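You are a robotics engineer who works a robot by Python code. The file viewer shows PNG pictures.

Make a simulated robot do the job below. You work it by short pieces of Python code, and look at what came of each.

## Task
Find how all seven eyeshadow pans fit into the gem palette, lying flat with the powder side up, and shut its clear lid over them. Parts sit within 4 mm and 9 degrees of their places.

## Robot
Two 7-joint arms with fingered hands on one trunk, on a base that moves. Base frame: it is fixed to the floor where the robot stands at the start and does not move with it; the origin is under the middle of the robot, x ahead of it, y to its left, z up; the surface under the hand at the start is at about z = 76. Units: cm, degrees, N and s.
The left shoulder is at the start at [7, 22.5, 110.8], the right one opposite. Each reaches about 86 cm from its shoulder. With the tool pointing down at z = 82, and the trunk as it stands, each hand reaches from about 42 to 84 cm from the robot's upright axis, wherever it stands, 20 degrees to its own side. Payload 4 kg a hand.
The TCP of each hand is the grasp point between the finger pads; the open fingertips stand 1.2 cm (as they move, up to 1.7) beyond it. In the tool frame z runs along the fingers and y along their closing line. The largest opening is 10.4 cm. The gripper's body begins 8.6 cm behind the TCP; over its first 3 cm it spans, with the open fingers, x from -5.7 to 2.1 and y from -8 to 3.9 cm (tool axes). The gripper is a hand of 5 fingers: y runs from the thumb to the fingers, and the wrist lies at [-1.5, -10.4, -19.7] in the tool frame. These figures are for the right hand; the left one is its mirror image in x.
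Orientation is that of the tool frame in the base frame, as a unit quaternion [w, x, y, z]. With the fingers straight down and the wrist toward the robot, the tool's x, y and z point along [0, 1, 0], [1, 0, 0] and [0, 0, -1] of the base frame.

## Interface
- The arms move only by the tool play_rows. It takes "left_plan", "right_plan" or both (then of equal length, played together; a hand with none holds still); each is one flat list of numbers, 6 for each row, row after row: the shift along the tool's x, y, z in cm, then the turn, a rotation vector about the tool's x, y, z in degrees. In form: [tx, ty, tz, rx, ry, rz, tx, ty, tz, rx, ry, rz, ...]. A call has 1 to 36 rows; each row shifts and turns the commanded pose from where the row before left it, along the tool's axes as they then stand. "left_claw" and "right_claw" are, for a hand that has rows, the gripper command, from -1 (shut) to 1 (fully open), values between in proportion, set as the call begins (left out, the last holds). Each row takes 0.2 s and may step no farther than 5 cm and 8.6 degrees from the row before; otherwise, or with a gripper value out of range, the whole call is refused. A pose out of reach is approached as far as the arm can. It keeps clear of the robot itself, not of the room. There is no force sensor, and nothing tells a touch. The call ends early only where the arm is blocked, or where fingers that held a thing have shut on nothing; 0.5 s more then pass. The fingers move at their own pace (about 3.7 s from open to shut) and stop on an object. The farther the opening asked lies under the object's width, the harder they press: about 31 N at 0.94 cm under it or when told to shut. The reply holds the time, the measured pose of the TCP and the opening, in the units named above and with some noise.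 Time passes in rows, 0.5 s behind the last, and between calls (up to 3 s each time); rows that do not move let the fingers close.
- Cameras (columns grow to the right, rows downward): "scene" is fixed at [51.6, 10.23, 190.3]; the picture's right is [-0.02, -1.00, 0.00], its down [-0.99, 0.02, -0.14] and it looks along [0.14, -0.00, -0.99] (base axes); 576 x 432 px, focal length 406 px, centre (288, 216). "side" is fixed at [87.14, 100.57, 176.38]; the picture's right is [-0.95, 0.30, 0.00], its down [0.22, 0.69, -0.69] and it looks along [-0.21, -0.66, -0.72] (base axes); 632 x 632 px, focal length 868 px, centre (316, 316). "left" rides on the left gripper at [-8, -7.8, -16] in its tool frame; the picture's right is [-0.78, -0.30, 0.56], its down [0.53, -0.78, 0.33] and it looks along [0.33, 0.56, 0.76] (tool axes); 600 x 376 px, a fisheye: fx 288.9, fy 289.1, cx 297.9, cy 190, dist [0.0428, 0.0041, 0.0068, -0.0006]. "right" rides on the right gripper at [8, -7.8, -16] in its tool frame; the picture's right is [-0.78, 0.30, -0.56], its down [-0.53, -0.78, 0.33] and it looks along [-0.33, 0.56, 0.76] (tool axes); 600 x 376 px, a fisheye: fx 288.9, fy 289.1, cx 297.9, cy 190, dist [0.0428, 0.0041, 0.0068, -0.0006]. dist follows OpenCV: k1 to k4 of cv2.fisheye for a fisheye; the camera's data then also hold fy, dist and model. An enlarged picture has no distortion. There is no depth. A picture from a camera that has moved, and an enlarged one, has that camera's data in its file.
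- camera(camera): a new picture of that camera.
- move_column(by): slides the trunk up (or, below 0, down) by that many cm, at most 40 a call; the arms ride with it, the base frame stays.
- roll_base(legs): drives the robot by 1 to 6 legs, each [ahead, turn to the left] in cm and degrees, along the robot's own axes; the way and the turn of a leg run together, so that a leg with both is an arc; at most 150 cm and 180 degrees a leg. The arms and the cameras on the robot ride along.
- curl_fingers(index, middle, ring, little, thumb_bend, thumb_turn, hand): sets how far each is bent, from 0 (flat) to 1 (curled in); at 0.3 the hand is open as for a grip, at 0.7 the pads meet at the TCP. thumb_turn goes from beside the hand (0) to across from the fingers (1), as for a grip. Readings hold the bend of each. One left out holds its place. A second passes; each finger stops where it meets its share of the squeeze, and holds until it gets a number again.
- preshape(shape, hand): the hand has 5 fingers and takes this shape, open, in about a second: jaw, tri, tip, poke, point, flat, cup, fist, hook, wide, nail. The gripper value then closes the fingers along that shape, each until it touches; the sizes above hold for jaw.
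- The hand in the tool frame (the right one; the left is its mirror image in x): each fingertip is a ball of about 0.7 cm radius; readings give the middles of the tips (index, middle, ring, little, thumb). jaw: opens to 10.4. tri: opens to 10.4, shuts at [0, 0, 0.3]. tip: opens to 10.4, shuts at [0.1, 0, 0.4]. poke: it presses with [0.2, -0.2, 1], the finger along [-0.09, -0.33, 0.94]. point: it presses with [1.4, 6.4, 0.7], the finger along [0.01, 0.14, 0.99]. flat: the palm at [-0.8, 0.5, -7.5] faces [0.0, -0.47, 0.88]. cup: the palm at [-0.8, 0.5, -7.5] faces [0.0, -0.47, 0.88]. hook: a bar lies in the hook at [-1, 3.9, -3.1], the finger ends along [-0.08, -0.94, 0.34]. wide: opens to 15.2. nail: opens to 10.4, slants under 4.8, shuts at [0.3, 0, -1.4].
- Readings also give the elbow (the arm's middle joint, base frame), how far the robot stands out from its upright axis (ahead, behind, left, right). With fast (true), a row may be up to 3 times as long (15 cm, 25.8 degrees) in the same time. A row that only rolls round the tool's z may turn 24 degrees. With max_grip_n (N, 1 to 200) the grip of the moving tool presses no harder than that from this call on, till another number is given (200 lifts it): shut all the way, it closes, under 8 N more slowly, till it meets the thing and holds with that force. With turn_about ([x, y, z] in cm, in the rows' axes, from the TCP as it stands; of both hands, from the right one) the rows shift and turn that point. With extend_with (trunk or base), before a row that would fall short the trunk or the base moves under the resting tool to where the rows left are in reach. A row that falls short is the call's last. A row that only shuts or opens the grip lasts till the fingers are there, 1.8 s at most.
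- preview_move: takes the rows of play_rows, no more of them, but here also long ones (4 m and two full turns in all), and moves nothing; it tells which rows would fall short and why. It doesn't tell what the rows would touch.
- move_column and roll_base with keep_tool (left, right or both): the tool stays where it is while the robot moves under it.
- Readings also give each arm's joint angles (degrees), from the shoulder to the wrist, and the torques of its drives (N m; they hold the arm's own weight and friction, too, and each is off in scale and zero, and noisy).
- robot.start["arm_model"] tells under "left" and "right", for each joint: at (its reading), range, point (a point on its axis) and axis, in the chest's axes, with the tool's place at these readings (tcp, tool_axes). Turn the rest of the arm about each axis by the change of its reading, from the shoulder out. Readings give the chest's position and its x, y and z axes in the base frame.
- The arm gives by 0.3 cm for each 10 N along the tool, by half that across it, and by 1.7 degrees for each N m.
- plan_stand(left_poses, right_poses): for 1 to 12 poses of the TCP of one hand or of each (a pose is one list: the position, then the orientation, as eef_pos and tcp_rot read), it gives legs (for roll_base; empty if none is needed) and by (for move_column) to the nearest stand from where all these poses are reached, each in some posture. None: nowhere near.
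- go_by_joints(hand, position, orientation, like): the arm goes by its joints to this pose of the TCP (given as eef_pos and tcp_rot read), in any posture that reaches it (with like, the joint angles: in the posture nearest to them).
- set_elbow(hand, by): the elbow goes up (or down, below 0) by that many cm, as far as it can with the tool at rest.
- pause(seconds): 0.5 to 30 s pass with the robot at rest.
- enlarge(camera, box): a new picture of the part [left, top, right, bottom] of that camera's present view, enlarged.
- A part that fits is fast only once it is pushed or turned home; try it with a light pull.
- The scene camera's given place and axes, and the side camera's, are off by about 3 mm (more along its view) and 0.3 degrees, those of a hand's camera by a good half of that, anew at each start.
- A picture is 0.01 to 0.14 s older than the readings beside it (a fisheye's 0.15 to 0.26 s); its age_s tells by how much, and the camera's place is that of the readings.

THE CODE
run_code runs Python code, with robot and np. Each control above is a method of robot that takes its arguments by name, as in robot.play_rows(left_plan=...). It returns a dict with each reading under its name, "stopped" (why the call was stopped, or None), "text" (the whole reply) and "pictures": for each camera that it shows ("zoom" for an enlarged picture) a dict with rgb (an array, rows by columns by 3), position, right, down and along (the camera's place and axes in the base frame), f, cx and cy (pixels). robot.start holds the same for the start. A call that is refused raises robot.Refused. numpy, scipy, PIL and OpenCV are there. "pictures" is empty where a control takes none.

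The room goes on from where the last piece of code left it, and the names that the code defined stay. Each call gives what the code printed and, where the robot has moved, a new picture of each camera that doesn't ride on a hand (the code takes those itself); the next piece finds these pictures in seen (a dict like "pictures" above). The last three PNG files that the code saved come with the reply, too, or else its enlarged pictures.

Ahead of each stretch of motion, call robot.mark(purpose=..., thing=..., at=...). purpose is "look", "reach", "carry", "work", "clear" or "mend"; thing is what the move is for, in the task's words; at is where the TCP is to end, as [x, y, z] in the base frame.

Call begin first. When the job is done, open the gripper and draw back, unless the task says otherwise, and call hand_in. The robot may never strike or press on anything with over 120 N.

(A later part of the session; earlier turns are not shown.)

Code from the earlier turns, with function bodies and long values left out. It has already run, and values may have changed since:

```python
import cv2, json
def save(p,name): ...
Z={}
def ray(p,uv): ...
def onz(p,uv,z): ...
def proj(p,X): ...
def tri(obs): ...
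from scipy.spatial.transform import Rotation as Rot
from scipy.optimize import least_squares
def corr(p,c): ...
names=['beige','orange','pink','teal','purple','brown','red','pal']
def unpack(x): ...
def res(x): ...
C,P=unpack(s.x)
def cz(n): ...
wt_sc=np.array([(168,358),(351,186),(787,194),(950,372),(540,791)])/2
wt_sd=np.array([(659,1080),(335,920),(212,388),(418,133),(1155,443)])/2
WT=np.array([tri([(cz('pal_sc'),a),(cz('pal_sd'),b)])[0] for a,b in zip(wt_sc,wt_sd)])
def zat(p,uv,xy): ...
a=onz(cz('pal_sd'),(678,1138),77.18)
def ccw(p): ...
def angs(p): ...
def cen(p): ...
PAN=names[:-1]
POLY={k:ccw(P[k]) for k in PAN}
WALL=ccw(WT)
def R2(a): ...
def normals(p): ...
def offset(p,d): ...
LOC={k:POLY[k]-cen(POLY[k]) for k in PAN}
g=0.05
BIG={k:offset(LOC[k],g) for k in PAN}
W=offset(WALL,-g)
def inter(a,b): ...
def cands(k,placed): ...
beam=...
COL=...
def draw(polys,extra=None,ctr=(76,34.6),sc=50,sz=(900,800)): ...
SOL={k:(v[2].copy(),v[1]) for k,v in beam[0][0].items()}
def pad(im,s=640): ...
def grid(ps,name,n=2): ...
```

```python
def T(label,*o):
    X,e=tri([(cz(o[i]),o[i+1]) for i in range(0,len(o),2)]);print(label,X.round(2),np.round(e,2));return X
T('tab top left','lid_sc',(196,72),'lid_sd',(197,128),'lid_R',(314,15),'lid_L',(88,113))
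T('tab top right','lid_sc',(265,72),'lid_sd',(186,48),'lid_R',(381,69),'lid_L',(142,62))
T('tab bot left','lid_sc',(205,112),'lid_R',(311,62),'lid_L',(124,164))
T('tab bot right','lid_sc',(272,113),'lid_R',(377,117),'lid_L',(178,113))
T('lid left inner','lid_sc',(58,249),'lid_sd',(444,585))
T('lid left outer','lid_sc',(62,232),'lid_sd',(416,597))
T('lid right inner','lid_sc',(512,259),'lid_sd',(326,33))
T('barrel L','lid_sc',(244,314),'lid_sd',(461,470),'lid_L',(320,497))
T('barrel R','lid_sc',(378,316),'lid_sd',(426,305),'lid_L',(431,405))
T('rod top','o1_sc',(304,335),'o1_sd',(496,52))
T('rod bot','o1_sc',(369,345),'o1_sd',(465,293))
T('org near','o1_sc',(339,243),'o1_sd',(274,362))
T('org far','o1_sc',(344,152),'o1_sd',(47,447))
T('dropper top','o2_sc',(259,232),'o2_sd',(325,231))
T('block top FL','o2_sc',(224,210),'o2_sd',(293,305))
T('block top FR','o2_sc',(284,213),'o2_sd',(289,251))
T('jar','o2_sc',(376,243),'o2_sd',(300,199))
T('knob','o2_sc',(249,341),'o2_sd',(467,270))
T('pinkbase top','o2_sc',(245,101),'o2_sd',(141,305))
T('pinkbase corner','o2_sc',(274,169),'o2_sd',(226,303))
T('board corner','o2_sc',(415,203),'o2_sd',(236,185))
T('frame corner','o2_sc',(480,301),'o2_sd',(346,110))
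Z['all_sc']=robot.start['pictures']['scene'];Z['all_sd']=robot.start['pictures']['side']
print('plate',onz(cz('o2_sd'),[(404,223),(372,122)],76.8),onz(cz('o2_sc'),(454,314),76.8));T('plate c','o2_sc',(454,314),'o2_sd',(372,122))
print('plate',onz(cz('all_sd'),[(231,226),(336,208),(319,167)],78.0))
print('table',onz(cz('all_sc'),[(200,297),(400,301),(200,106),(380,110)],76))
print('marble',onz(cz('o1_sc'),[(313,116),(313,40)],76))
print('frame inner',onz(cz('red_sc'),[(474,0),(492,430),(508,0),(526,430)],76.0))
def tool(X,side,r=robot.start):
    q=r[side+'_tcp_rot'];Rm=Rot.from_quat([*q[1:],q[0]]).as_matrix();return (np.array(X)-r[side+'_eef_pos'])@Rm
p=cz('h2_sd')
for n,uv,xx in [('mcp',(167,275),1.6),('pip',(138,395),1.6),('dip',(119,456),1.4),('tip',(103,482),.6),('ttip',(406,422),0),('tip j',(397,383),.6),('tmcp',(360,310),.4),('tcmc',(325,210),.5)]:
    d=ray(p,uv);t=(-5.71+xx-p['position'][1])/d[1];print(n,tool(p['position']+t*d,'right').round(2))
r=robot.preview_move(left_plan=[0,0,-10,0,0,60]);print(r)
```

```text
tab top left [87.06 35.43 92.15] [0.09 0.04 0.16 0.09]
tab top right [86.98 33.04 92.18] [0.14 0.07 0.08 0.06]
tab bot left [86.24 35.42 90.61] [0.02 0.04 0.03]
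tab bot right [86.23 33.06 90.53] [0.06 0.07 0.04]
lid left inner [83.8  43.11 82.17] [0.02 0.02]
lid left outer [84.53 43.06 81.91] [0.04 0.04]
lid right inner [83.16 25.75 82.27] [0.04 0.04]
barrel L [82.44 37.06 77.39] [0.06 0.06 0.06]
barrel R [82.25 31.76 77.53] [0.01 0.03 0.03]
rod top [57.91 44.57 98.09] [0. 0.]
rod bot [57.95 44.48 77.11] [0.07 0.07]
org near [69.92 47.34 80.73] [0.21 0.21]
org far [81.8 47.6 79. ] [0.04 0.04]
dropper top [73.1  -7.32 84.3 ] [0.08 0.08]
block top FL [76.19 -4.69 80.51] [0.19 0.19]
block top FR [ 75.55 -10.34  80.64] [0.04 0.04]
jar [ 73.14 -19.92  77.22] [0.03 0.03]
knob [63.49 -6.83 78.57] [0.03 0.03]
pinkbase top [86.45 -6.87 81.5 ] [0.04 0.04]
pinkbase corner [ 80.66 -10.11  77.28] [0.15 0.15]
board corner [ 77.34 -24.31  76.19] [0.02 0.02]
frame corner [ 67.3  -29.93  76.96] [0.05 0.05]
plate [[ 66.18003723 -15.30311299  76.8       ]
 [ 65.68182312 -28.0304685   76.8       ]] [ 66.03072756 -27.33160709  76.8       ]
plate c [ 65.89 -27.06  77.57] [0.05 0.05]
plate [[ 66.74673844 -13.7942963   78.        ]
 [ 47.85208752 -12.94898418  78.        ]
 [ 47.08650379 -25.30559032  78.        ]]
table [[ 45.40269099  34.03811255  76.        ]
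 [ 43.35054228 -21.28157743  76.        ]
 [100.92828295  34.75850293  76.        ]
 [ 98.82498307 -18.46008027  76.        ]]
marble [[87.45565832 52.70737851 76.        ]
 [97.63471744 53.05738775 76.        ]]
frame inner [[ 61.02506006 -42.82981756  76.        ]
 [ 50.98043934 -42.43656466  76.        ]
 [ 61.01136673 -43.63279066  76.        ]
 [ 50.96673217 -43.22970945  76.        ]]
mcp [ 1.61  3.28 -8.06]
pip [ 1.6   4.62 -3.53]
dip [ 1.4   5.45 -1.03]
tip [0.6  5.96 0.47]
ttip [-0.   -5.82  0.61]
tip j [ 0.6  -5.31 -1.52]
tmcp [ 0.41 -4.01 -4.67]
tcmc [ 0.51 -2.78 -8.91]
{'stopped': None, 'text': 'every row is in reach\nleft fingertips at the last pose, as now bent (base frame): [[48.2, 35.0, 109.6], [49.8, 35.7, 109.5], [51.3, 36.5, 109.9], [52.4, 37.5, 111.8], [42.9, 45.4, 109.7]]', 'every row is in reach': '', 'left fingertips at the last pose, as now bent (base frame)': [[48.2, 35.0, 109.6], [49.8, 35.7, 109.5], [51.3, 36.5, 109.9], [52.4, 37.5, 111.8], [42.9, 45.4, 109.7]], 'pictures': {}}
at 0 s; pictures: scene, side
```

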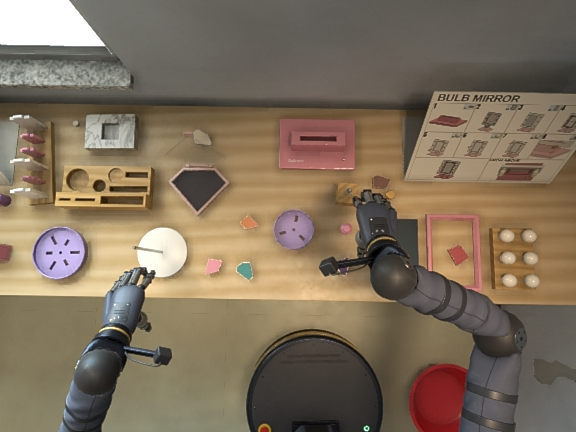

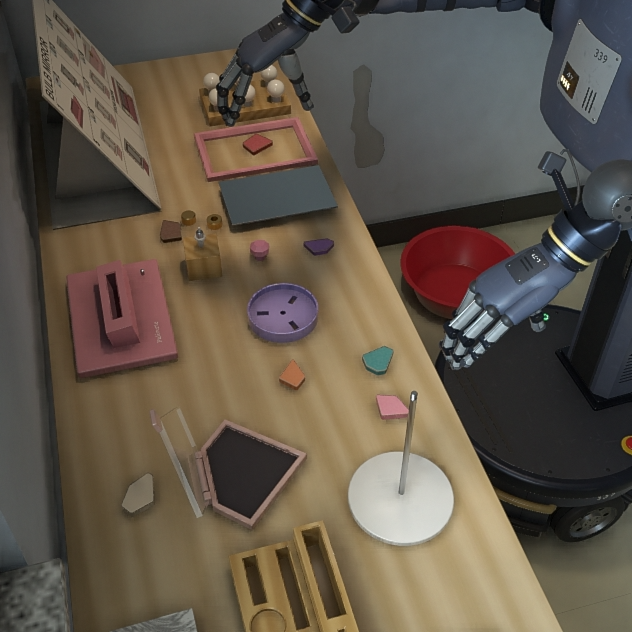

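```python
from scipy.optimize import minimize
# refine the packing: equal gaps on all shared edges
ADJ=[('beige',0,'purple',4),('beige',3,'pink',1),('beige',4,'brown',0),('beige',5,'teal',5),('purple',0,'teal',4),('purple',1,'orange',0),('orange',1,'teal',3),('pink',0,'brown',1),('brown',4,'teal',0),('brown',3,'red',2),('teal',1,'red',1)]
WADJ=[('beige',1,2),('beige',2,3),('purple',3,2),('purple',2,1),('orange',3,1),('orange',2,0),('teal',2,0),('red',0,0),('red',3,4),('brown',2,4),('pink',3,4),('pink',2,3)]
def pose_poly(k,t,th): return LOC[k]@R2(th).T+t
def gaps(Q,WALL):
    o=[]
    for a,i,b,j in ADJ:
        n=normals(Q[a])[i];o+=[(Q[b][j]-Q[a][i])@n,(Q[b][(j+1)%len(Q[b])]-Q[a][i])@n]
    for a,i,w in WADJ:
        n=normals(WALL)[w];o+=[(WALL[w]-Q[a][i])@n,(WALL[w]-Q[a][(i+1)%len(Q[a])])@n]
    return np.array(o)
def f(x):
    g=gaps({k:pose_poly(k,x[3*i:3*i+2],x[3*i+2]) for i,k in enumerate(PAN)},WALL);g[:22]-=x[21];g[22:]-=x[22];return g
s=least_squares(f,np.r_[np.concatenate([[*SOL[k][0],SOL[k][1]] for k in PAN]),.1,.1]);print('gaps',s.x[21:],s.fun.std())
SOL={k:(s.x[3*i:3*i+2],s.x[3*i+2]) for i,k in enumerate(PAN)}
for k in PAN:print(k,SOL[k][0].round(2),round(np.degrees(SOL[k][1])%360,1))
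AM=robot.start['arm_model']
def rod(a,t):
    K=np.array([[0,-a[2],a[1]],[a[2],0,-a[0]],[-a[1],a[0],0]]);return np.eye(3)+np.sin(t)*K+(1-np.cos(t))*K@K
AMn={s:{k:np.array(v,float) for k,v in AM[s].items()} for s in AM}
def fk(side,q):
    m=AMn[side];Rm=np.eye(3);t=np.zeros(3);pts=[];axs=[]
    for i in range(7):
        a=m['axis'][i]/np.linalg.norm(m['axis'][i]);p=m['point'][i]
        pts.append(Rm@p+t);axs.append(Rm@a)
        Ri=rod(a,np.radians(q[i]-m['at'][i]));t=t+Rm@(p-Ri@p);Rm=Rm@Ri
    return Rm@m['tcp']+t,Rm@m['tool_axes'].T,np.array(pts),np.array(axs)
def Rz(d): return Rot.from_euler('z',d,degrees=True).as_matrix()
R0=np.array([[0,1,0],[1,0,0],[0,0,-1.]])
def Rtool(psi,roll=0,pitch=0): return Rz(psi)@R0@Rot.from_euler('YX',[roll,pitch],degrees=True).as_matrix()
def ik(side,p,Rt,q0,it=60,cent=0.3):
    m=AMn[side];lo,hi=m['range'].T;q=np.array(q0,float);mid=(lo+hi)/2;hw=(hi-lo)/2
    for k in range(it):
        pp,RR,pts,ax=fk(side,q);e=np.r_[(p-pp)/30,Rot.from_matrix(Rt@RR.T).as_rotvec()]
        J=np.vstack([np.cross(ax,pp-pts).T/30,ax.T]);Ji=J.T@np.linalg.inv(J@J.T+1e-3*np.eye(6))
        u=(q-mid)/hw;dq=Ji@e+((np.eye(7)-Ji@J)@(-cent*u**3) if k<it-6 else 0)
        dq*=min(1,0.35/max(1e-9,abs(dq).max()));q=np.clip(q+np.degrees(dq),lo+1,hi-1)
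    pp,RR,pts,ax=fk(side,q);err=np.linalg.norm(p-pp)+np.degrees(Rot.from_matrix(Rt@RR.T).magnitude())/5
    return q,err,pts
def chk(side,st,poses,q0=None,verbose=True):
    Rb=Rz(st[2]);tb=np.array([st[0],st[1],110.8+st[3]]);out=[]
    for n,p,psi in poses:
        q=AMn[side]['at'];p0=Rb@AMn[side]['tcp']+tb
        for a in np.linspace(0.2,1,5):
            q,e,pts=ik(side,Rb.T@(p0*(1-a)+a*np.array(p)-tb),Rb.T@Rtool(st[2]*(1-a)+a*psi),q,it=12 if a<1 else 40)
        lo,hi=AMn[side]['range'].T;mg=np.minimum(q-lo,hi-q).min();out.append((e,mg))
        if verbose:print(f'{n:12s} err {e:.1f} marg {mg:.0f}',q.round(0),'elbow',(Rb@pts[3]+tb).round(0))
    return out
def PP(k,pl): 
    th=(np.degrees(SOL[k][1])+180)%360-180
    return [(k+' pick',[*cen(POLY[k]),78],pl-th),(k+' place',[*SOL[k][0],79],pl)]
posesR=PP('beige',-63)+PP('purple',0)+PP('pink',55)+PP('orange',-62)+PP('orange',44)+PP('teal',-16)+PP('teal',43)+PP('teal',95)+PP('brown',-35)+PP('brown',60)+PP('red',50)+PP('red',139)
for st in [(18,16,45,10),(24,22,20,10)]:
    print(st);chk('right',st,posesR)
```

```text
gaps [0.10454984 0.08918289] 0.015989003361100432
beige [79.26 36.13] 186.1
orange [77.19 29.15] 271.8
pink [77.66 39.78] 52.1
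teal [75.77 32.25] 3.1
purple [79.68 31.87] 93.9
brown [75.21 37.03] 251.2
red [72.34 34.43] 109.3
(18, 16, 45, 10)
beige pick   err 0.7 marg 12 [ 60.  27. -22.  14.  71. -76. -97.] elbow [ 68.  14. 108.]
beige place  err 0.0 marg 3 [  54.   23.  -64.   62.   33. -112.  138.] elbow [ 65.  15. 103.]
purple pick  err 9.0 marg 1 [ -5.  88. -64. 139.  45. -87. 171.] elbow [ 63. -18. 118.]
purple place err 0.0 marg 30 [ 34.  45. -52.  97.  16. -85.  87.] elbow [ 65.  -0. 101.]
pink pick    err 0.0 marg 11 [  -6.   14.  -39.  125.  -31. -104.   74.] elbow [42. -1. 89.]
pink place   err 0.0 marg 53 [ 39.  46. -55.  91.  38. -52.  33.] elbow [ 66.   0. 103.]
orange pick  err 0.0 marg 14 [  5.  69. -50. 130.   5. -69.  89.] elbow [ 62. -15. 108.]
orange place err 0.0 marg 1 [  50.   37.  -67.   82.   39. -114.  145.] elbow [ 67.   7. 104.]
orange pick  err 0.0 marg 40 [ 13.  69. -40. 104. 101. -57. -77.] elbow [ 63. -13. 109.]
orange place err 0.0 marg 38 [ 27.  62. -52. 106.  31. -51.  52.] elbow [ 65.  -9. 106.]
teal pick    err 0.0 marg 7 [ -21.   11.  -31.  132.  -41. -108.   83.] elbow [35. -6. 90.]
teal place   err 0.0 marg 14 [  35.   39.  -54.   99.   14. -101.  103.] elbow [ 64.   3. 100.]
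teal pick    err 0.0 marg 4 [ -7.  58. -55. 140. -14. -77.  79.] elbow [ 57. -15. 102.]
teal place   err 0.0 marg 39 [ 29.  56. -53. 105.  28. -56.  54.] elbow [ 65.  -6. 104.]
teal pick    err 0.0 marg 9 [  7.  76. -61. 135.  18. -33.  31.] elbow [ 63. -16. 111.]
teal place   err 0.0 marg 54 [ 30.  55. -45.  90.  81. -49. -35.] elbow [ 65.  -6. 104.]
brown pick   err 0.0 marg 15 [ 128.  132. -130.   72.  108.  -70.  -90.] elbow [ 46. -24. 107.]
brown place  err 0.0 marg 5 [  45.   28.  -60.   83.   20. -110.  119.] elbow [ 64.  11. 100.]
brown pick   err 0.0 marg 2 [   1.   86.  -48.   56.  126.  -86. -170.] elbow [ 63. -17. 117.]
brown place  err 0.0 marg 46 [ 35.  52. -55.  98.  40. -50.  31.] elbow [ 66.  -3. 104.]
red pick     err 2.1 marg 1 [  80.  146. -142.  103.   13.  -32.  121.] elbow [ 34. -28. 124.]
red place    err 0.0 marg 36 [ 30.  54. -55. 108.  27. -57.  50.] elbow [ 65.  -5. 103.]
red pick     err 1.2 marg 1 [  90.  146. -141.   68.  -12.   47.   67.] elbow [ 34. -28. 119.]
red place    err 0.0 marg 39 [ 41.  44. -48.  75.  94. -76. -81.] elbow [ 66.   2. 103.]
(24, 22, 20, 10)
beige pick   err 2.4 marg 21 [ 61.   7. -42.  23.  77. -76. -91.] elbow [ 67.  11. 106.]
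beige place  err 0.0 marg 3 [  53.   -3.  -67.   55.   19. -112.  130.] elbow [ 62.  16. 102.]
purple pick  err 3.6 marg 1 [ -24.   56.  -27.  137.   20. -114.  163.] elbow [ 42. -24. 103.]
purple place err 0.0 marg 28 [ 39.  21. -61.  94.   8. -87.  76.] elbow [61.  0. 97.]
pink pick    err 0.0 marg 21 [-12.   4. -52. 122. -41. -94.  59.] elbow [33.  1. 88.]
pink place   err 0.0 marg 45 [ 46.  22. -66.  87.  35. -56.  24.] elbow [ 63.   1. 100.]
orange pick  err 0.0 marg 16 [ 14.  47. -56. 128.   4. -73.  62.] elbow [ 52. -16.  98.]
orange place err 1.6 marg 1 [  52.   12.  -74.   78.   29. -114.  138.] elbow [ 65.   7. 101.]
orange pick  err 0.0 marg 43 [ 36.  48. -60. 101.  90. -70. -74.] elbow [ 60. -14. 102.]
orange place err 0.0 marg 41 [ 37.  38. -61. 103.  29. -59.  36.] elbow [ 61.  -9. 100.]
teal pick    err 0.0 marg 14 [-26.   4. -44. 130. -51. -96.  69.] elbow [26. -2. 91.]
teal place   err 0.0 marg 13 [  36.   15.  -61.   95.    1. -102.   89.] elbow [59.  3. 95.]
teal pick    err 0.0 marg 5 [ -3.  45. -61. 139. -12. -74.  54.] elbow [ 46. -17.  96.]
teal place   err 0.0 marg 42 [ 38.  33. -63. 102.  25. -62.  40.] elbow [61. -6. 99.]
teal pick    err 0.0 marg 11 [ 15.  57. -65. 133.  38. -48.  -3.] elbow [ 53. -20. 102.]
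teal place   err 0.0 marg 55 [ 43.  32. -59.  87.  73. -58. -38.] elbow [ 63.  -5. 100.]
brown pick   err 0.0 marg 21 [  -9.   84.  -29.   74.  143.  -50. -102.] elbow [ 50. -27. 116.]
brown place  err 0.0 marg 5 [  43.    3.  -65.   78.    5. -110.  109.] elbow [60. 11. 97.]
brown pick   err 0.0 marg 10 [  43.   65.  -62.   57.   95. -102. -162.] elbow [ 59. -20. 110.]
brown place  err 0.0 marg 50 [ 43.  28. -65.  94.  37. -56.  20.] elbow [63. -3. 99.]
red pick     err 0.0 marg 12 [  80.  126. -135.  106.   15.  -36.  115.] elbow [ 31. -29. 123.]
red place    err 0.0 marg 39 [ 38.  31. -65. 105.  26. -62.  37.] elbow [61. -5. 98.]
red pick     err 0.0 marg 49 [-13.  98. -95.  73.  66.  61.  26.] elbow [ 50. -28. 124.]
red place    err 0.0 marg 36 [ 52.  21. -64.  70.  90. -79. -82.] elbow [ 65.   2. 102.]
at 0 s; pictures: none, as the robot has not moved
```

```python
def PP2(k,pk,pl): return [(k+' pick',[*cen(POLY[k]),78],pk),(k+' place',[*SOL[k][0],79],pl)]
posesL=PP2('beige',-69,117)+PP2('beige',111,-63)+PP('purple',0)+PP('pink',55)+PP('pink',-54)+PP('orange',-62)+PP('teal',-16)+PP('teal',-85)+PP('brown',-120)+PP('red',50)
for st in [(24,-4,-20,12),(26,0,0,8)]:
    print(st);chk('left',st,posesL)
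for st in [(26,0,0,8),(26,0,25,8)]:
    print(st);chk('right',st,posesR)
```

```text
(24, -4, -20, 12)
beige pick   err 0.0 marg 21 [  40.   47.   -4.   23.   76.  -80. -100.] elbow [ 62.  32. 107.]
beige place  err 0.0 marg 8 [  20.   59.  -32.   79.   40. -107.  143.] elbow [ 55.  38. 106.]
beige pick   err 0.0 marg 16 [ 41.  35. -18.  43.   5. -99. 116.] elbow [ 63.  25. 103.]
beige place  err 0.0 marg 40 [-10.  51.  22.  71.  88. -75. -78.] elbow [ 46.  40. 103.]
purple pick  err 0.0 marg 17 [ 12.  49. -60. 127.  40. -51. -11.] elbow [ 52.  35. 101.]
purple place err 0.0 marg 42 [-20.  36.  25. 102.  35. -58.   9.] elbow [38. 36. 98.]
pink pick    err 0.0 marg 13 [-50.  -7.  46. 131.  42. -52. -20.] elbow [ 14.  20. 101.]
pink place   err 0.0 marg 35 [-11.  26.  29. 101.  -1. -80.  54.] elbow [40. 31. 94.]
pink pick    err 0.0 marg 18 [ -48.   35.   38.  108.   86.  -90. -106.] elbow [ 28.  40. 104.]
pink place   err 0.0 marg 40 [-15.  48.  32.  71.  83. -75. -75.] elbow [ 43.  40. 102.]
orange pick  err 0.0 marg 14 [-34.  22.   6. 130.  -9. -75.  58.] elbow [28. 32. 96.]
orange place err 0.0 marg 46 [-17.  48.  20.  87.  84. -69. -65.] elbow [ 43.  40. 102.]
teal pick    err 0.0 marg 7 [-59.  -1.  30. 135.  42. -47. -28.] elbow [ 13.  25. 104.]
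teal place   err 0.0 marg 41 [-23.  30.  35. 103.  49. -62. -20.] elbow [35. 35. 97.]
teal pick    err 0.0 marg 16 [-50.  25.  32. 123.  77. -78. -84.] elbow [ 23.  36. 103.]
teal place   err 0.0 marg 36 [-12.  56.  13.  75.  96. -79. -91.] elbow [ 46.  41. 105.]
brown pick   err 0.0 marg 35 [ 31.  16. -56.  91.   1. -80.  64.] elbow [57. 16. 96.]
brown place  err 0.0 marg 21 [  11.   66.  -20.   56.  103.  -94. -129.] elbow [ 53.  41. 109.]
red pick     err 0.0 marg 16 [ 35.  -7. -76.  80.   9. -66.  42.] elbow [54.  3. 97.]
red place    err 0.0 marg 29 [-19.  17.  29. 115.  -4. -81.  51.] elbow [34. 28. 93.]
(26, 0, 0, 8)
beige pick   err 0.0 marg 24 [ 58.  27. -29.  26.  76. -78. -89.] elbow [ 59.  36. 104.]
beige place  err 0.7 marg 1 [  53.   37.  -64.   73.   41. -114.  145.] elbow [ 56.  41. 103.]
beige pick   err 0.0 marg 16 [ 64.   7. -41.  18.   7. -95. 118.] elbow [ 63.  25. 106.]
beige place  err 0.0 marg 47 [ 30.  52. -30.  76.  90. -68. -64.] elbow [ 45.  48. 101.]
purple pick  err 0.0 marg 24 [ 33.  25. -76. 120.  46. -65. -12.] elbow [50. 35. 93.]
purple place err 0.0 marg 41 [ 26.  57. -43. 103.  34. -56.  42.] elbow [ 43.  49. 102.]
pink pick    err 0.0 marg 3 [-46.  23.  13. 141.  16. -60.  15.] elbow [13. 36. 97.]
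pink place   err 0.0 marg 27 [ 25.  52. -40. 102.  18. -88.  89.] elbow [ 44.  48. 100.]
pink pick    err 0.0 marg 28 [ -4.  78. -30. 116. 103. -60. -90.] elbow [ 34.  55. 111.]
pink place   err 0.0 marg 50 [ 22.  56. -23.  79.  89. -65. -59.] elbow [ 42.  49. 102.]
orange pick  err 0.0 marg 15 [  3.  34. -38. 129.  -7. -95.  70.] elbow [36. 40. 91.]
orange place err 0.0 marg 54 [ 28.  53. -36.  90.  85. -61. -49.] elbow [ 44.  48. 101.]
teal pick    err 1.0 marg 1 [-24.  68. -36. 143.  -4. -54.  58.] elbow [ 29.  53. 106.]
teal place   err 0.0 marg 37 [ 19.  64. -40. 107.  47. -46.  23.] elbow [ 40.  52. 105.]
teal pick    err 0.0 marg 14 [  2.  75. -43. 130.  80. -44. -52.] elbow [ 35.  54. 109.]
teal place   err 0.0 marg 39 [ 33.  53. -38.  79.  96. -76. -78.] elbow [ 46.  48. 102.]
brown pick   err 0.0 marg 14 [ 46.  -9. -74.  72.   9. -77.  64.] elbow [57. 15. 97.]
brown place  err 0.0 marg 19 [  50.   49.  -55.   60.  100.  -96. -116.] elbow [ 51.  46. 105.]
red pick     err 15.0 marg 1 [ 36. -22. -84.  61.  14. -63.  32.] elbow [51.  8. 95.]
red place    err 0.0 marg 21 [ 17.  51. -39. 115.  13. -94.  91.] elbow [41. 48. 99.]
(26, 0, 0, 8)
beige pick   err 29.6 marg 1 [ 65. -22. -64.   3.  83. -63. -82.] elbow [ 60.  -8. 107.]
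beige place  err 57.9 marg 1 [  64.  -22.  -80.    3.   25. -104.  130.] elbow [ 60.  -8. 106.]
purple pick  err 18.3 marg 1 [  42.    9.  -89.  117.   49. -114.  171.] elbow [ 55. -26.  94.]
purple place err 34.6 marg 1 [ 57. -22. -77.  19.  12. -67.  76.] elbow [ 58.  -8. 103.]
pink pick    err 15.5 marg 1 [ 11. -22. -78.  70. -31. -95.  72.] elbow [39. -8. 90.]
pink place   err 39.2 marg 1 [ 61. -22. -81.  11.  50. -40.   8.] elbow [ 59.  -8. 104.]
orange pick  err 0.0 marg 15 [ 37.  -8. -78.  88.   4. -81.  57.] elbow [ 53. -16.  93.]
orange place err 46.5 marg 1 [ 67. -22. -70.   3.  17. -87. 122.] elbow [ 61.  -8. 108.]
orange pick  err 0.0 marg 10 [ 54. -13. -75.  55.  84. -75. -74.] elbow [ 59. -13. 101.]
orange place err 4.1 marg 1 [ 55. -22. -77.  44.  31. -52.  30.] elbow [ 58.  -8. 102.]
teal pick    err 6.9 marg 1 [  -2.  -22.  -73.   82.  -48. -104.   80.] elbow [33. -8. 89.]
teal place   err 24.3 marg 1 [ 52. -22. -79.  43.   7. -93.  93.] elbow [ 57.  -8. 101.]
teal pick    err 0.0 marg 15 [ 17.  -8. -80. 102.  -9. -85.  42.] elbow [ 43. -16.  88.]
teal place   err 12.2 marg 1 [ 55. -22. -79.  40.  30. -52.  33.] elbow [ 58.  -8. 102.]
teal pick    err 0.0 marg 22 [ 39.  -1. -84.  98.  40. -64.  -0.] elbow [ 54. -20.  93.]
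teal place   err 135.6 marg 1 [ 169.  -22.   -3.    3.  127. -114. -171.] elbow [ 37. -10. 149.]
brown pick   err 0.0 marg 53 [ 38.  44. -52.  91.  81. -60. -46.] elbow [ 49. -44. 100.]
brown place  err 40.7 marg 1 [  54.  -22.  -79.   33.   11. -106.  111.] elbow [ 57.  -8. 102.]
brown pick   err 0.0 marg 11 [  64.   22.  -79.   56.   95. -104. -135.] elbow [ 61. -33. 105.]
brown place  err 29.0 marg 1 [ 59. -22. -81.  20.  52. -41.   4.] elbow [ 59.  -8. 104.]
red pick     err 0.0 marg 8 [  1.  77. -50. 136.  12. -90. 127.] elbow [ 34. -54. 110.]
red place    err 13.7 marg 1 [ 54. -22. -80.  42.  31. -52.  28.] elbow [ 57.  -8. 101.]
red pick     err 0.0 marg 20 [ 28. 100. -84. 124.   1.  -7.  66.] elbow [ 31. -55. 122.]
red place    err 33.3 marg 1 [ 65. -22. -64.   3.  81. -77. -98.] elbow [ 60.  -8. 107.]
(26, 0, 25, 8)
beige pick   err 9.5 marg 18 [ 63.  -5. -53.  23.  79. -65. -74.] elbow [ 67.  -1. 105.]
beige place  err 23.1 marg 1 [ 69. -22. -75.   3.  30. -98. 131.] elbow [ 61.   7. 109.]
purple pick  err 28.4 marg 1 [  17.   23.  -66.  139.   34. -114.  171.] elbow [ 55. -23.  89.]
purple place err 0.0 marg 15 [ 55.  -8. -69.  55.  11. -84.  85.] elbow [ 64.  -0. 101.]
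pink pick    err 0.0 marg 6 [  23.  -17.  -71.   84.  -22. -108.   86.] elbow [49. -2. 91.]
pink place   err 0.0 marg 14 [ 59.  -9. -70.  46.  35. -51.  28.] elbow [ 64.   1. 103.]
orange pick  err 0.0 marg 24 [ 31.  14. -67. 107.   0. -91.  67.] elbow [ 60. -16.  91.]
orange place err 14.6 marg 1 [ 66. -22. -61.   7.  18. -98. 129.] elbow [ 61.   7. 108.]
orange pick  err 0.0 marg 45 [ 48.  22. -68.  87.  82. -68. -56.] elbow [ 68. -17.  99.]
orange place err 0.0 marg 33 [ 51.  10. -70.  79.  24. -66.  47.] elbow [ 67. -10.  99.]
teal pick    err 5.2 marg 1 [  52.   -9. -100.   96.   33. -114.  146.] elbow [62. -0. 99.]
teal place   err 0.0 marg 8 [ 55. -15. -70.  50.  10. -95. 100.] elbow [ 61.   3. 101.]
teal pick    err 0.0 marg 22 [ 14.   6. -69. 115. -15. -93.  53.] elbow [ 50. -15.  87.]
teal place   err 0.0 marg 28 [ 52.   5. -71.  74.  22. -66.  50.] elbow [66. -7. 99.]
teal pick    err 0.0 marg 28 [ 35.  21. -77. 116.  29. -66.  18.] elbow [ 63. -19.  93.]
teal place   err 0.0 marg 29 [ 55.   6. -64.  61.  66. -55. -28.] elbow [ 67.  -7. 101.]
brown pick   err 0.0 marg 36 [ 12.  86. -49. 108. 106. -26. -50.] elbow [ 58. -46. 115.]
brown place  err 25.5 marg 1 [ 67. -22. -63.   3.  11. -83. 111.] elbow [ 61.   7. 108.]
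brown pick   err 0.0 marg 20 [  45.   62.  -64.   84.  102.  -95. -127.] elbow [ 65. -38. 107.]
brown place  err 0.0 marg 21 [ 56.  -2. -71.  61.  35. -55.  28.] elbow [ 66.  -3. 101.]
red pick     err 0.3 marg 1 [ 11. 100. -96. 140.  -1. -77. 171.] elbow [ 55. -48. 123.]
red place    err 0.0 marg 25 [ 52.   2. -73.  74.  24. -64.  46.] elbow [65. -6. 99.]
red pick     err 0.0 marg 9 [  73.  136. -138.  121.    2.    7.   52.] elbow [ 32. -48. 124.]
red place    err 0.0 marg 6 [ 64. -17. -51.  17.  77. -77. -92.] elbow [ 63.   5. 107.]
at 0 s; pictures: none, as the robot has not moved
```

```python
robot.mark(purpose="reach",thing="beige eyeshadow pan",at=[90.9,34.0,77.8])
r=robot.preshape(shape="tip",hand="left");print(r['text'])
Z['h_sd']=robot.enlarge(camera="side",box=[430,240,570,380])['pictures']['zoom']
Z['h_sc']=robot.enlarge(camera="scene",box=[80,260,185,340])['pictures']['zoom']
rc=robot.camera(camera="left");print(rc['text'],rc.keys())
grid([Z['h_sd'],Z['h_sc'],rc['pictures']['left'],robot.enlarge(camera="left",box=[170,130,400,360])['pictures']['zoom']],'a.png')
```

```text
time: 0.9
left_eef_pos: [45.9, 40.39, 99.92]
left_tcp_rot: [0.0, 0.707, 0.707, 0.001]
left_grip_width: 10.35
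left_shape: tip
left_bend: [0.31, 0.9, 0.93, 0.92, 0.3, 0.97]
left_fingertips: [[-0.1, 5.85, 0.36], [0.89, -0.35, -4.16], [2.52, -0.68, -5.16], [3.66, -0.76, -5.47], [0.01, -5.82, 0.2]]
left_joint angles: [24.1, 68.0, 7.7, 120.1, 68.4, -95.5, 25.1]
left_joint torques: [9.13, 10.0, 5.71, -0.35, -0.23, 0.65, 0.03]
left_elbow: [13.88, 53.12, 100.32]
right_eef_pos: [60.9, -5.71, 105.19]
right_tcp_rot: [-0.001, 0.707, 0.707, 0.0]
right_grip_width: 10.36
right_shape: jaw
right_bend: [0.3, 0.3, 0.3, 0.3, 0.3, 0.97]
right_fingertips: [[0.56, 5.81, 0.29], [-1.05, 5.85, 0.45], [-2.83, 5.94, -0.02], [-4.34, 5.73, -1.89], [0.02, -5.89, 0.13]]
right_joint angles: [85.0, 18.3, -57.1, 89.9, 49.3, -103.2, 54.9]
right_joint torques: [18.53, 1.03, 7.34, 1.05, -0.52, 0.44, 0.16]
right_elbow: [38.92, -31.05, 108.98]
trunk travel left (down, up): [-60.3, 33.7]
robot x, y, heading: [-0.1, 0.25, -0.1]
stands out: [68.4, 27.0, 60.9, 38.9]
chest position: [0.0, -0.03, 110.81]
chest axes: [[1.0, 0.0, -0.0001], [0.0, 1.0, -0.0001], [0.0001, 0.0001, 1.0]]
taken dict_keys(['stopped', 'text', 'taken', 'pictures'])
at 1 s; pictures: scene, side, a.png
```

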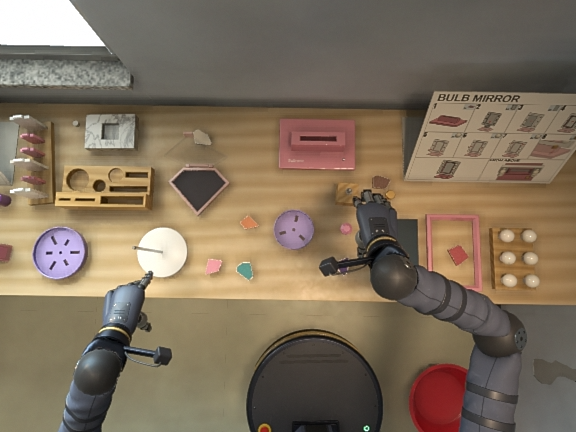

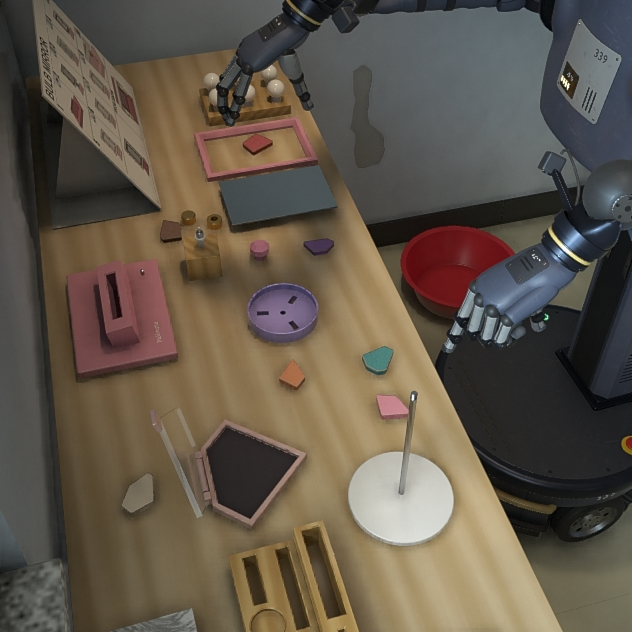

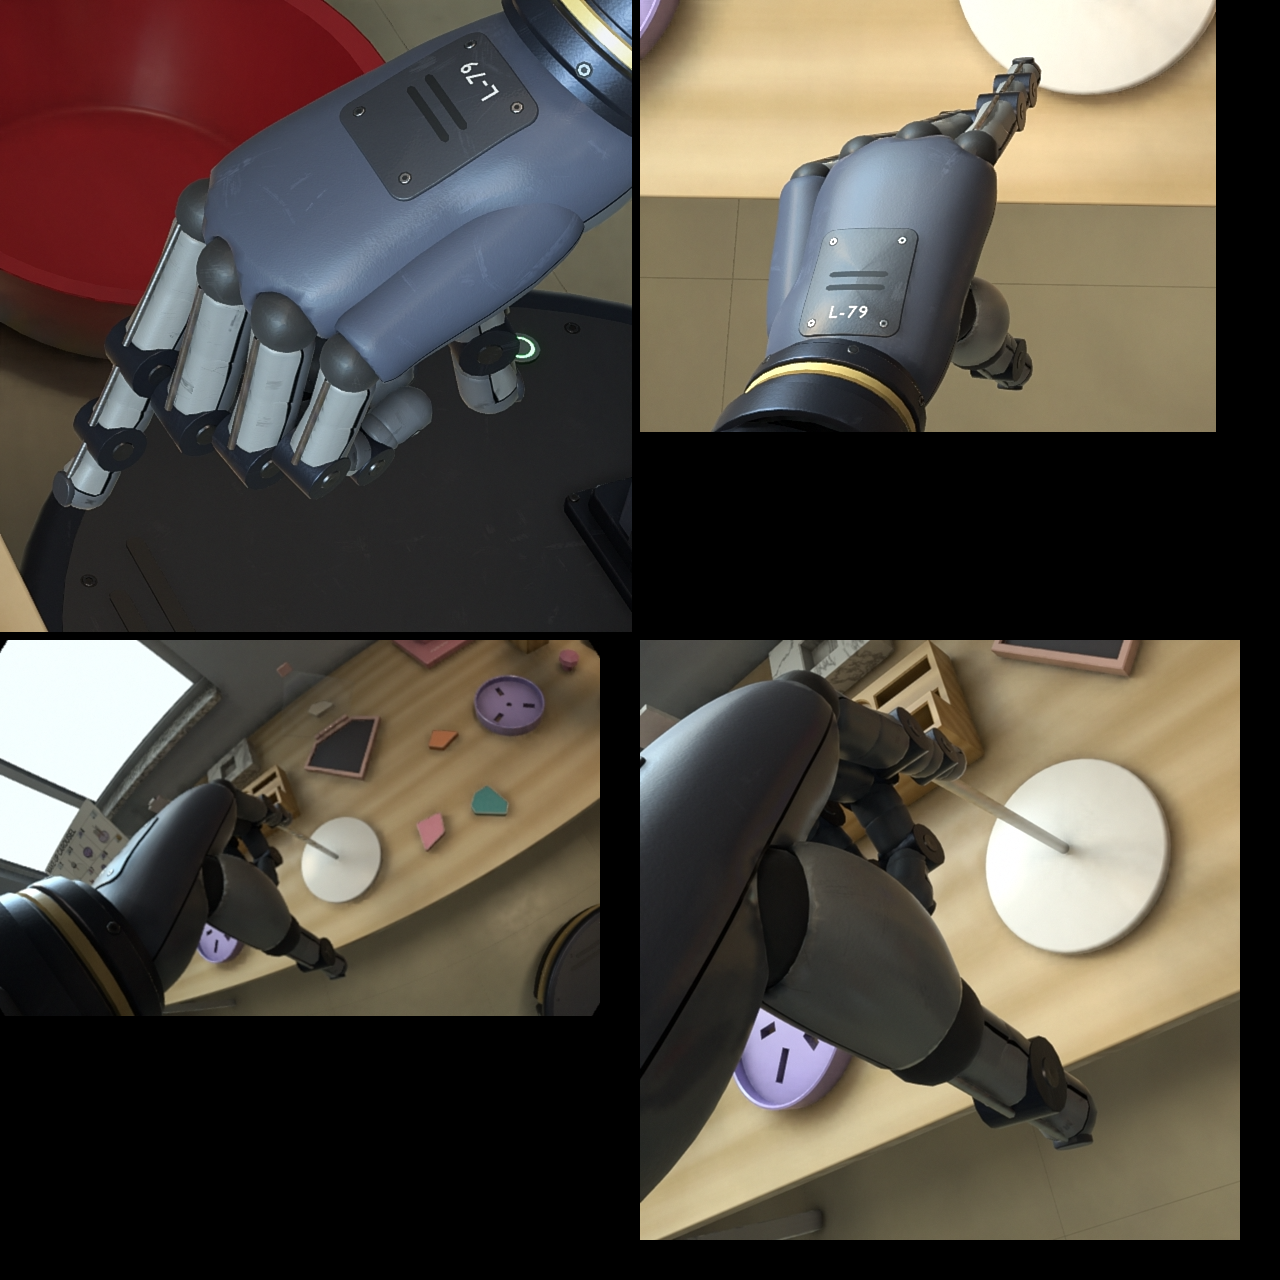

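```python
LAST=r
def cap(a,b,r0,r1=None,n=6):
    r1=r0 if r1 is None else r1
    return [[*(np.array(a)*(1-t)+np.array(b)*t),r0*(1-t)+r1*t] for t in np.linspace(0,1,n)]
def handmodel(w):
    y=w/2+0.7;S=[]
    S+=[[-1.5,-10.4,-19.7,4.8]]+cap((-1.5,-9,-17.8),(-1.5,-6.2,-14.1),3.7)
    K=[(1.5,3.3,-8.1),(-0.6,3.5,-7.8),(-2.8,3.3,-8.1),(-4.8,2.7,-8.7)]
    for k in K: S+=cap((-1.5+(k[0]+1.5)*0.6,-3.6,-12.8),(k[0]*0.9-.15,k[1]-0.9,k[2]-0.5),1.7,1.3)+[[*k,1.0]]
    for k in K[1:]: S+=cap(k,(k[0]*0.9,2.6,-3.6),0.95)+cap((k[0]*0.9,2.6,-3.6),(k[0]*0.85,0,-3.3),0.9)
    S+=cap(K[0],(0.9,1.5+y*0.55,-3.4),0.9)+cap((0.9,1.5+y*0.55,-3.4),(0.1,y,0.4),0.9,0.7)
    S+=cap((0.3,-2.8,-9.2),(0.2,-1.8-y*0.38,-4.6),1.6,1.3)+cap((0.2,-1.8-y*0.38,-4.6),(0,-y,0.4),1.0,0.75)
    S+=[[8.5,-8.6,-17.1,2.3]]+cap((1,-8,-16.5),(8,-8.4,-16.8),1.0)
    S=np.array(S);S[:,0]*=-1;return S
def box(x0,x1,y0,y1,z1,z0=76,d=0.7):
    g=np.stack(np.meshgrid(np.linspace(x0,x1,int((x1-x0)/d)+2),np.linspace(y0,y1,int((y1-y0)/d)+2),np.linspace(z0,z1,int((z1-z0)/1.2)+2)),-1).reshape(-1,3);return g
HG=np.array([82.35,34.41,77.42]);PYAW=-2.0
def lidpts(ang=108.0):
    pts=[]
    for s in np.arange(0.5,15.6,0.4):
        w=4.8+(s-0.5)*0.9 if s<4.9 else max(1.25,8.7-(s-4.9)*0.93)
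        for u in np.linspace(-w,w,int(w*4)+2):
            for h in ((-0.35,0.45) if s<13.6 else (-0.05,0.35)):
                a=np.radians(ang);pts.append([-s*np.cos(a)+h*np.sin(a),u,s*np.sin(a)+h*np.cos(a)])
    return np.array(pts)@Rz(PYAW).T+HG
from scipy.spatial import cKDTree
OB={'lid':lidpts(),'rod':np.array([[57.93+.5*np.cos(a),44.5+.5*np.sin(a),z] for z in np.arange(76,98.6,.5) for a in range(6)]),
'disc':np.array([[57.9+r_*np.cos(a),44.5+r_*np.sin(a),77.1] for r_ in (2,4,6,7) for a in np.arange(0,6.3,.1)]),
'org':np.vstack([box(69.7,75,47.2,75,81),box(75,82.5,47.4,72,79.2)]),'marble':box(87.3,98,52.3,66,80.5),
'block':np.vstack([box(69.8,76.2,-10.5,-4.4,80.7),box(72.2,74,-8.2,-6.4,84.5,80)]),'jar':np.vstack([box(72,74.4,-21.2,-18.7,77.3),box(67.5,70.2,-19.3,-16.7,77.3)]),
'pinkbase':np.vstack([box(80.5,95.5,-10.3,11.5,77.6),box(86,90.5,-7,8,81.6)]),'knob':box(62,65,-8.4,-5.3,78.7),
'plate':box(47,66.8,-27.5,-13,78.0),'dish':box(58,69.5,2,13.5,78.2),
'board':np.array([[77.3+t*19,y,76+t*28] for t in np.linspace(0,1,45) for y in np.arange(-62,-23.9,.8)]),
'frame':np.vstack([box(46,67.3,-31.2,-29.2,77.1),box(46,67.3,-44.4,-42.6,77.1)]),'bulbs':box(46,63,-61,-47.5,82.5),
'wall':box(100,100.5,-30,70,130,d=1.5)}
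KD={k:cKDTree(v) for k,v in OB.items()}
def clear(p,Rt,w=5,extra=None):
    S=handmodel(w);Xs=S[:,:3]@Rt.T+p;rr=S[:,3]
    if extra is not None: Xs=np.vstack([Xs,extra[:,:3]]);rr=np.r_[rr,extra[:,3]]
    o=sorted((float((KD[k].query(Xs)[0]-rr).min()),k) for k in KD);return o
def show(n,xy,z,psi,roll=0,w=5):
    o=clear(np.array([*xy,z]),Rtool(psi,roll),w);print(f'{n:14s} psi {psi:.0f} roll {roll}',[(round(a,1),b) for a,b in o[:3]])
for pk,pl in[(-69,117),(111,-63)]:
    for roll in(-20,-10,0,10,20):
        show('beige pick',cen(POLY['beige']),77.3,pk,roll);show('beige place',SOL['beige'][0],77.9,pl,roll)
for n,p,psi in posesL[4:]+PP('teal',43)+PP('brown',-35)+PP('red',139): show(n,p[:2],p[2]-.8,psi)
```

```text
beige pick     psi -69 roll -20 [(0.2, 'wall'), (4.9, 'lid'), (10.3, 'marble')]
beige place    psi 117 roll -20 [(0.6, 'lid'), (7.6, 'org'), (10.0, 'disc')]
beige pick     psi -69 roll -10 [(1.4, 'wall'), (3.2, 'lid'), (11.5, 'marble')]
beige place    psi 117 roll -10 [(0.7, 'lid'), (7.5, 'org'), (9.7, 'wall')]
beige pick     psi -69 roll 0 [(1.2, 'lid'), (2.8, 'wall'), (11.8, 'org')]
beige place    psi 117 roll 0 [(0.7, 'lid'), (7.0, 'wall'), (7.3, 'org')]
beige pick     psi -69 roll 10 [(-0.7, 'lid'), (3.9, 'wall'), (11.6, 'org')]
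beige place    psi 117 roll 10 [(0.5, 'lid'), (4.5, 'wall'), (7.0, 'org')]
beige pick     psi -69 roll 20 [(-1.3, 'lid'), (4.6, 'wall'), (11.4, 'org')]
beige place    psi 117 roll 20 [(-1.8, 'lid'), (2.2, 'wall'), (6.7, 'org')]
beige pick     psi 111 roll -20 [(-1.3, 'lid'), (1.8, 'wall'), (11.7, 'org')]
beige place    psi -63 roll -20 [(-1.2, 'lid'), (7.2, 'org'), (10.2, 'marble')]
beige pick     psi 111 roll -10 [(-1.2, 'wall'), (-1.1, 'lid'), (11.8, 'org')]
beige place    psi -63 roll -10 [(-1.0, 'lid'), (7.5, 'org'), (10.2, 'rod')]
beige pick     psi 111 roll 0 [(-1.0, 'lid'), (-0.7, 'wall'), (11.9, 'org')]
beige place    psi -63 roll 0 [(-0.8, 'lid'), (7.7, 'org'), (8.1, 'rod')]
beige pick     psi 111 roll 10 [(-1.2, 'wall'), (-0.0, 'lid'), (11.9, 'org')]
beige place    psi -63 roll 10 [(-0.8, 'lid'), (6.7, 'rod'), (7.6, 'org')]
beige pick     psi 111 roll 20 [(-4.1, 'wall'), (1.3, 'lid'), (11.9, 'org')]
beige place    psi -63 roll 20 [(-0.2, 'lid'), (5.9, 'rod'), (7.6, 'org')]
purple pick    psi -94 roll 0 [(3.2, 'plate'), (4.2, 'knob'), (5.8, 'dish')]
purple place   psi 0 roll 0 [(-0.6, 'lid'), (10.6, 'org'), (10.7, 'rod')]
pink pick      psi 3 roll 0 [(3.8, 'disc'), (8.0, 'rod'), (15.4, 'dish')]
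pink place     psi 55 roll 0 [(2.0, 'org'), (2.3, 'lid'), (9.7, 'disc')]
pink pick      psi -106 roll 0 [(-0.7, 'rod'), (3.8, 'disc'), (12.4, 'dish')]
pink place     psi -54 roll 0 [(-0.0, 'lid'), (4.1, 'org'), (5.5, 'rod')]
orange pick    psi 26 roll 0 [(4.7, 'dish'), (13.3, 'disc'), (14.0, 'lid')]
orange place   psi -62 roll 0 [(-0.0, 'lid'), (11.3, 'rod'), (12.7, 'org')]
teal pick      psi -19 roll 0 [(6.0, 'dish'), (12.2, 'disc'), (17.8, 'rod')]
teal place     psi -16 roll 0 [(2.6, 'lid'), (6.2, 'rod'), (10.3, 'org')]
teal pick      psi -88 roll 0 [(5.2, 'dish'), (8.1, 'rod'), (12.9, 'disc')]
teal place     psi -85 roll 0 [(1.9, 'lid'), (6.9, 'rod'), (10.6, 'org')]
brown pick     psi -11 roll 0 [(1.1, 'jar'), (2.4, 'block'), (3.7, 'pinkbase')]
brown place    psi -120 roll 0 [(3.5, 'lid'), (6.5, 'org'), (10.7, 'disc')]
red pick       psi -59 roll 0 [(0.9, 'frame'), (5.0, 'bulbs'), (7.2, 'plate')]
red place      psi 50 roll 0 [(6.8, 'lid'), (7.0, 'disc'), (7.1, 'org')]
teal pick      psi 40 roll 0 [(8.9, 'dish'), (11.8, 'disc'), (17.4, 'rod')]
teal place     psi 43 roll 0 [(3.2, 'lid'), (9.1, 'org'), (10.7, 'disc')]
brown pick     psi 74 roll 0 [(0.8, 'jar'), (2.3, 'block'), (3.5, 'board')]
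brown place    psi -35 roll 0 [(2.6, 'lid'), (4.3, 'rod'), (6.4, 'org')]
red pick       psi 30 roll 0 [(2.1, 'frame'), (5.3, 'plate'), (6.3, 'bulbs')]
red place      psi 139 roll 0 [(1.9, 'lid'), (6.8, 'disc'), (9.1, 'org')]
at 1 s; pictures: none, as the robot has not moved
```

```python
p=cz('h_sd')
for n,uv,xx in [('i pip',(158,373),-0.1),('m pip',(203,432),1.5),('r pip',(262,468),3.4),('l pip',(330,480),5.0),('m mcp',(224,268),.6),('r mcp',(283,322),2.8),('l mcp',(349,362),4.8)]:
    d=ray(p,uv);t=(40.39+xx-p['position'][1])/d[1];print(n,tool(p['position']+t*d,'left').round(2))
posesL=PP2('beige',-74,112)+PP('purple',0)+PP('pink',55)+PP('orange',44.5)+PP('orange',-62)+PP('teal',-16)+PP('teal',43)+PP('teal',-85)+PP('brown',-120)+PP('brown',-35)+PP('red',50)
for st in [(26,-4,-25,12),(26,-4,-25,20),(27,-2,-30,20)]:
    print(st,Rz(st[2])@[7,22.5,0]+[*st[:2],0]);chk('left',st,posesL)
```

```text
i pip [-0.1   4.41 -3.22]
m pip [ 1.5   3.78 -2.44]
r pip [ 3.4   3.1  -2.86]
l pip [ 5.01  2.16 -3.81]
m mcp [ 0.61  3.52 -7.42]
r mcp [ 2.81  2.98 -7.51]
l mcp [ 4.81  2.26 -7.88]
(26, -4, -25, 12) [41.8530654  13.43359738  0.        ]
beige pick   err 0.0 marg 33 [ 22.  53.   4.  36.  84. -82. -99.] elbow [ 61.  34. 105.]
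beige place  err 0.0 marg 7 [  -5.   58.   -6.   89.   33. -108.  138.] elbow [ 54.  38. 105.]
purple pick  err 0.0 marg 12 [  5.  53. -59. 132.  31. -49.  -3.] elbow [ 55.  35. 102.]
purple place err 0.0 marg 38 [-24.  24.  40. 106.  35. -63.  -3.] elbow [38. 31. 95.]
pink pick    err 0.0 marg 7 [-53. -16.  53. 130.  50. -51. -30.] elbow [ 16.  17. 102.]
pink place   err 0.0 marg 37 [-14.  16.  44. 106.  -3. -78.  43.] elbow [41. 26. 92.]
orange pick  err 10.3 marg 1 [  -7.   44.  -13.  114.   40. -114.  171.] elbow [51. 34. 99.]
orange place err 0.0 marg 28 [-19.  17.  28. 116.  -5. -81.  52.] elbow [38. 27. 93.]
orange pick  err 0.0 marg 10 [-42.  12.  15. 134. -10. -70.  53.] elbow [27. 28. 98.]
orange place err 0.0 marg 40 [-26.  39.  36.  92.  80. -75. -67.] elbow [ 43.  37. 100.]
teal pick    err 0.0 marg 1 [-65.  -9.  34. 135.  50. -43. -37.] elbow [ 14.  22. 107.]
teal place   err 0.0 marg 37 [-28.  21.  47. 107.  50. -66. -27.] elbow [36. 31. 95.]
teal pick    err 0.4 marg 1 [-65.   6.   5. 141. -31. -65.  80.] elbow [ 17.  29. 107.]
teal place   err 0.0 marg 28 [-22.  15.  35. 116.  -1. -77.  44.] elbow [37. 26. 93.]
teal pick    err 0.0 marg 11 [-55.  14.  39. 125.  77. -80. -90.] elbow [ 23.  33. 103.]
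teal place   err 0.0 marg 31 [-25.  48.  32.  81.  91. -84. -92.] elbow [ 46.  40. 103.]
brown pick   err 0.0 marg 32 [ 25.  20. -52.  99.  -2. -83.  65.] elbow [59. 16. 95.]
brown place  err 0.0 marg 22 [ -17.   65.    8.   64.  102.  -93. -128.] elbow [ 53.  42. 109.]
brown pick   err 3.2 marg 1 [  46.    2.  -62.   63.   20. -114.  144.] elbow [ 64.   3. 100.]
brown place  err 0.0 marg 39 [-27.  28.  52.  93.  68. -73. -55.] elbow [38. 34. 97.]
red pick     err 0.0 marg 20 [ 33.  -3. -74.  85.   6. -70.  45.] elbow [57.  2. 96.]
red place    err 0.0 marg 25 [-23.   9.  40. 119.  -4. -78.  45.] elbow [34. 24. 92.]
(26, -4, -25, 20) [41.8530654  13.43359738  0.        ]
beige pick   err 2.7 marg 21 [  26.   47.    6.   23.   78.  -78. -110.] elbow [ 63.  31. 111.]
beige place  err 0.0 marg 21 [ 12.  10.  41.  77. -37. -94.  92.] elbow [ 52.  17. 100.]
purple pick  err 0.0 marg 27 [  1.  48. -59. 117.  31. -39. -11.] elbow [ 53.  34. 107.]
purple place err 0.0 marg 43 [-23.  23.  34.  94.  34. -49.  -5.] elbow [ 39.  30. 102.]
pink pick    err 0.0 marg 11 [-55.  -8.  41. 115.  47. -34. -27.] elbow [ 17.  21. 111.]
pink place   err 0.0 marg 38 [-14.  15.  40.  93.  -6. -65.  49.] elbow [ 40.  25. 100.]
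orange pick  err 0.0 marg 2 [  -1.  -11.   32.   99.  -41. -113.  118.] elbow [41.  8. 98.]
orange place err 0.0 marg 39 [-20.  16.  23. 103.  -9. -68.  58.] elbow [ 38.  26. 101.]
orange pick  err 0.0 marg 25 [-40.  14.   8. 119. -16. -59.  63.] elbow [ 28.  29. 105.]
orange place err 0.0 marg 45 [-21.  37.  29.  79.  79. -68. -78.] elbow [ 44.  35. 106.]
teal pick    err 0.0 marg 3 [-63.   2.  22. 120.  44. -26. -30.] elbow [ 17.  27. 114.]
teal place   err 0.0 marg 40 [-26.  20.  41.  94.  51. -54. -34.] elbow [ 36.  30. 103.]
teal pick    err 0.0 marg 7 [-59.   9.   1. 125. -36. -59.  90.] elbow [ 20.  29. 112.]
teal place   err 0.0 marg 37 [-22.  14.  29. 103.  -5. -64.  51.] elbow [ 36.  26. 101.]
teal pick    err 0.0 marg 14 [-52.  18.  28. 111.  75. -69. -97.] elbow [ 25.  33. 110.]
teal place   err 0.0 marg 37 [ -18.   46.   22.   67.   89.  -78. -102.] elbow [ 47.  37. 109.]
brown pick   err 0.0 marg 38 [ 19.  15. -49.  86.  -9. -70.  65.] elbow [ 56.  15. 101.]
brown place  err 0.0 marg 24 [  -1.   58.   -6.   47.   96.  -91. -138.] elbow [ 55.  38. 113.]
brown pick   err 0.0 marg 10 [  33.  -13.  -29.   45.  -23. -104.  128.] elbow [ 55.  -2. 105.]
brown place  err 0.0 marg 43 [-23.  26.  47.  81.  68. -65. -65.] elbow [ 39.  32. 104.]
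red pick     err 0.0 marg 17 [ 26.  -6. -72.  72.  -2. -57.  42.] elbow [ 53.   2. 102.]
red place    err 0.0 marg 32 [-25.   9.  34. 106.  -7. -65.  52.] elbow [ 34.  24. 101.]
(27, -2, -30, 20) [44.31217783 13.98557159  0.        ]
beige pick   err 0.0 marg 18 [  21.   48.   18.   20.   73.  -78. -113.] elbow [ 65.  31. 111.]
beige place  err 0.0 marg 25 [ 15.   2.  58.  83. -49. -88.  84.] elbow [54. 12. 99.]
purple pick  err 0.0 marg 25 [ -2.  48. -59. 119.  22. -38.  -1.] elbow [ 56.  34. 107.]
purple place err 0.0 marg 39 [-26.  16.  41.  98.  33. -51.  -8.] elbow [ 39.  29. 102.]
pink pick    err 0.0 marg 5 [-61. -11.  38. 116.  47. -27. -24.] elbow [ 18.  23. 114.]
pink place   err 0.0 marg 33 [-18.  10.  46.  98.  -7. -65.  47.] elbow [ 40.  24. 100.]
orange pick  err 0.0 marg 6 [  -0.  -17.   40.  103.  -46. -109.  115.] elbow [41.  6. 99.]
orange place err 0.0 marg 34 [-24.  11.  29. 107. -10. -68.  57.] elbow [ 38.  26. 101.]
orange pick  err 0.0 marg 21 [-45.  11.  10. 121. -20. -58.  67.] elbow [ 29.  30. 107.]
orange place err 0.0 marg 39 [-27.  30.  38.  84.  76. -69. -77.] elbow [ 44.  35. 105.]
teal pick    err 3.1 marg 1 [-65.  -1.  20. 121.  41. -21. -26.] elbow [ 19.  29. 115.]
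teal place   err 0.0 marg 36 [-29.  13.  47.  98.  50. -55. -36.] elbow [ 36.  29. 102.]
teal pick    err 0.0 marg 4 [-62.   9.  -3. 125. -40. -61.  99.] elbow [ 23.  32. 114.]
teal place   err 0.0 marg 32 [-26.   9.  35. 107.  -6. -63.  50.] elbow [ 36.  26. 101.]
teal pick    err 0.0 marg 10 [-56.  12.  31. 113.  75. -67. -99.] elbow [ 26.  33. 111.]
teal place   err 0.0 marg 35 [ -26.   39.   33.   73.   86.  -80. -101.] elbow [ 47.  38. 108.]
brown pick   err 0.0 marg 39 [ 16.  16. -46.  88. -11. -72.  68.] elbow [ 57.  15. 100.]
brown place  err 0.0 marg 26 [ -18.   56.   11.   56.   95.  -89. -135.] elbow [ 55.  40. 113.]
brown pick   err 0.0 marg 9 [  30.  -13.  -23.   50.  -27. -106.  128.] elbow [ 56.  -2. 104.]
brown place  err 0.0 marg 38 [-28.  20.  54.  85.  67. -66. -66.] elbow [ 39.  32. 103.]
red pick     err 0.0 marg 18 [ 26.  -5. -70.  71.  -3. -58.  46.] elbow [ 55.   2. 102.]
red place    err 0.0 marg 27 [-29.   4.  39. 110.  -8. -64.  53.] elbow [ 34.  24. 101.]
at 1 s; pictures: none, as the robot has not moved
```

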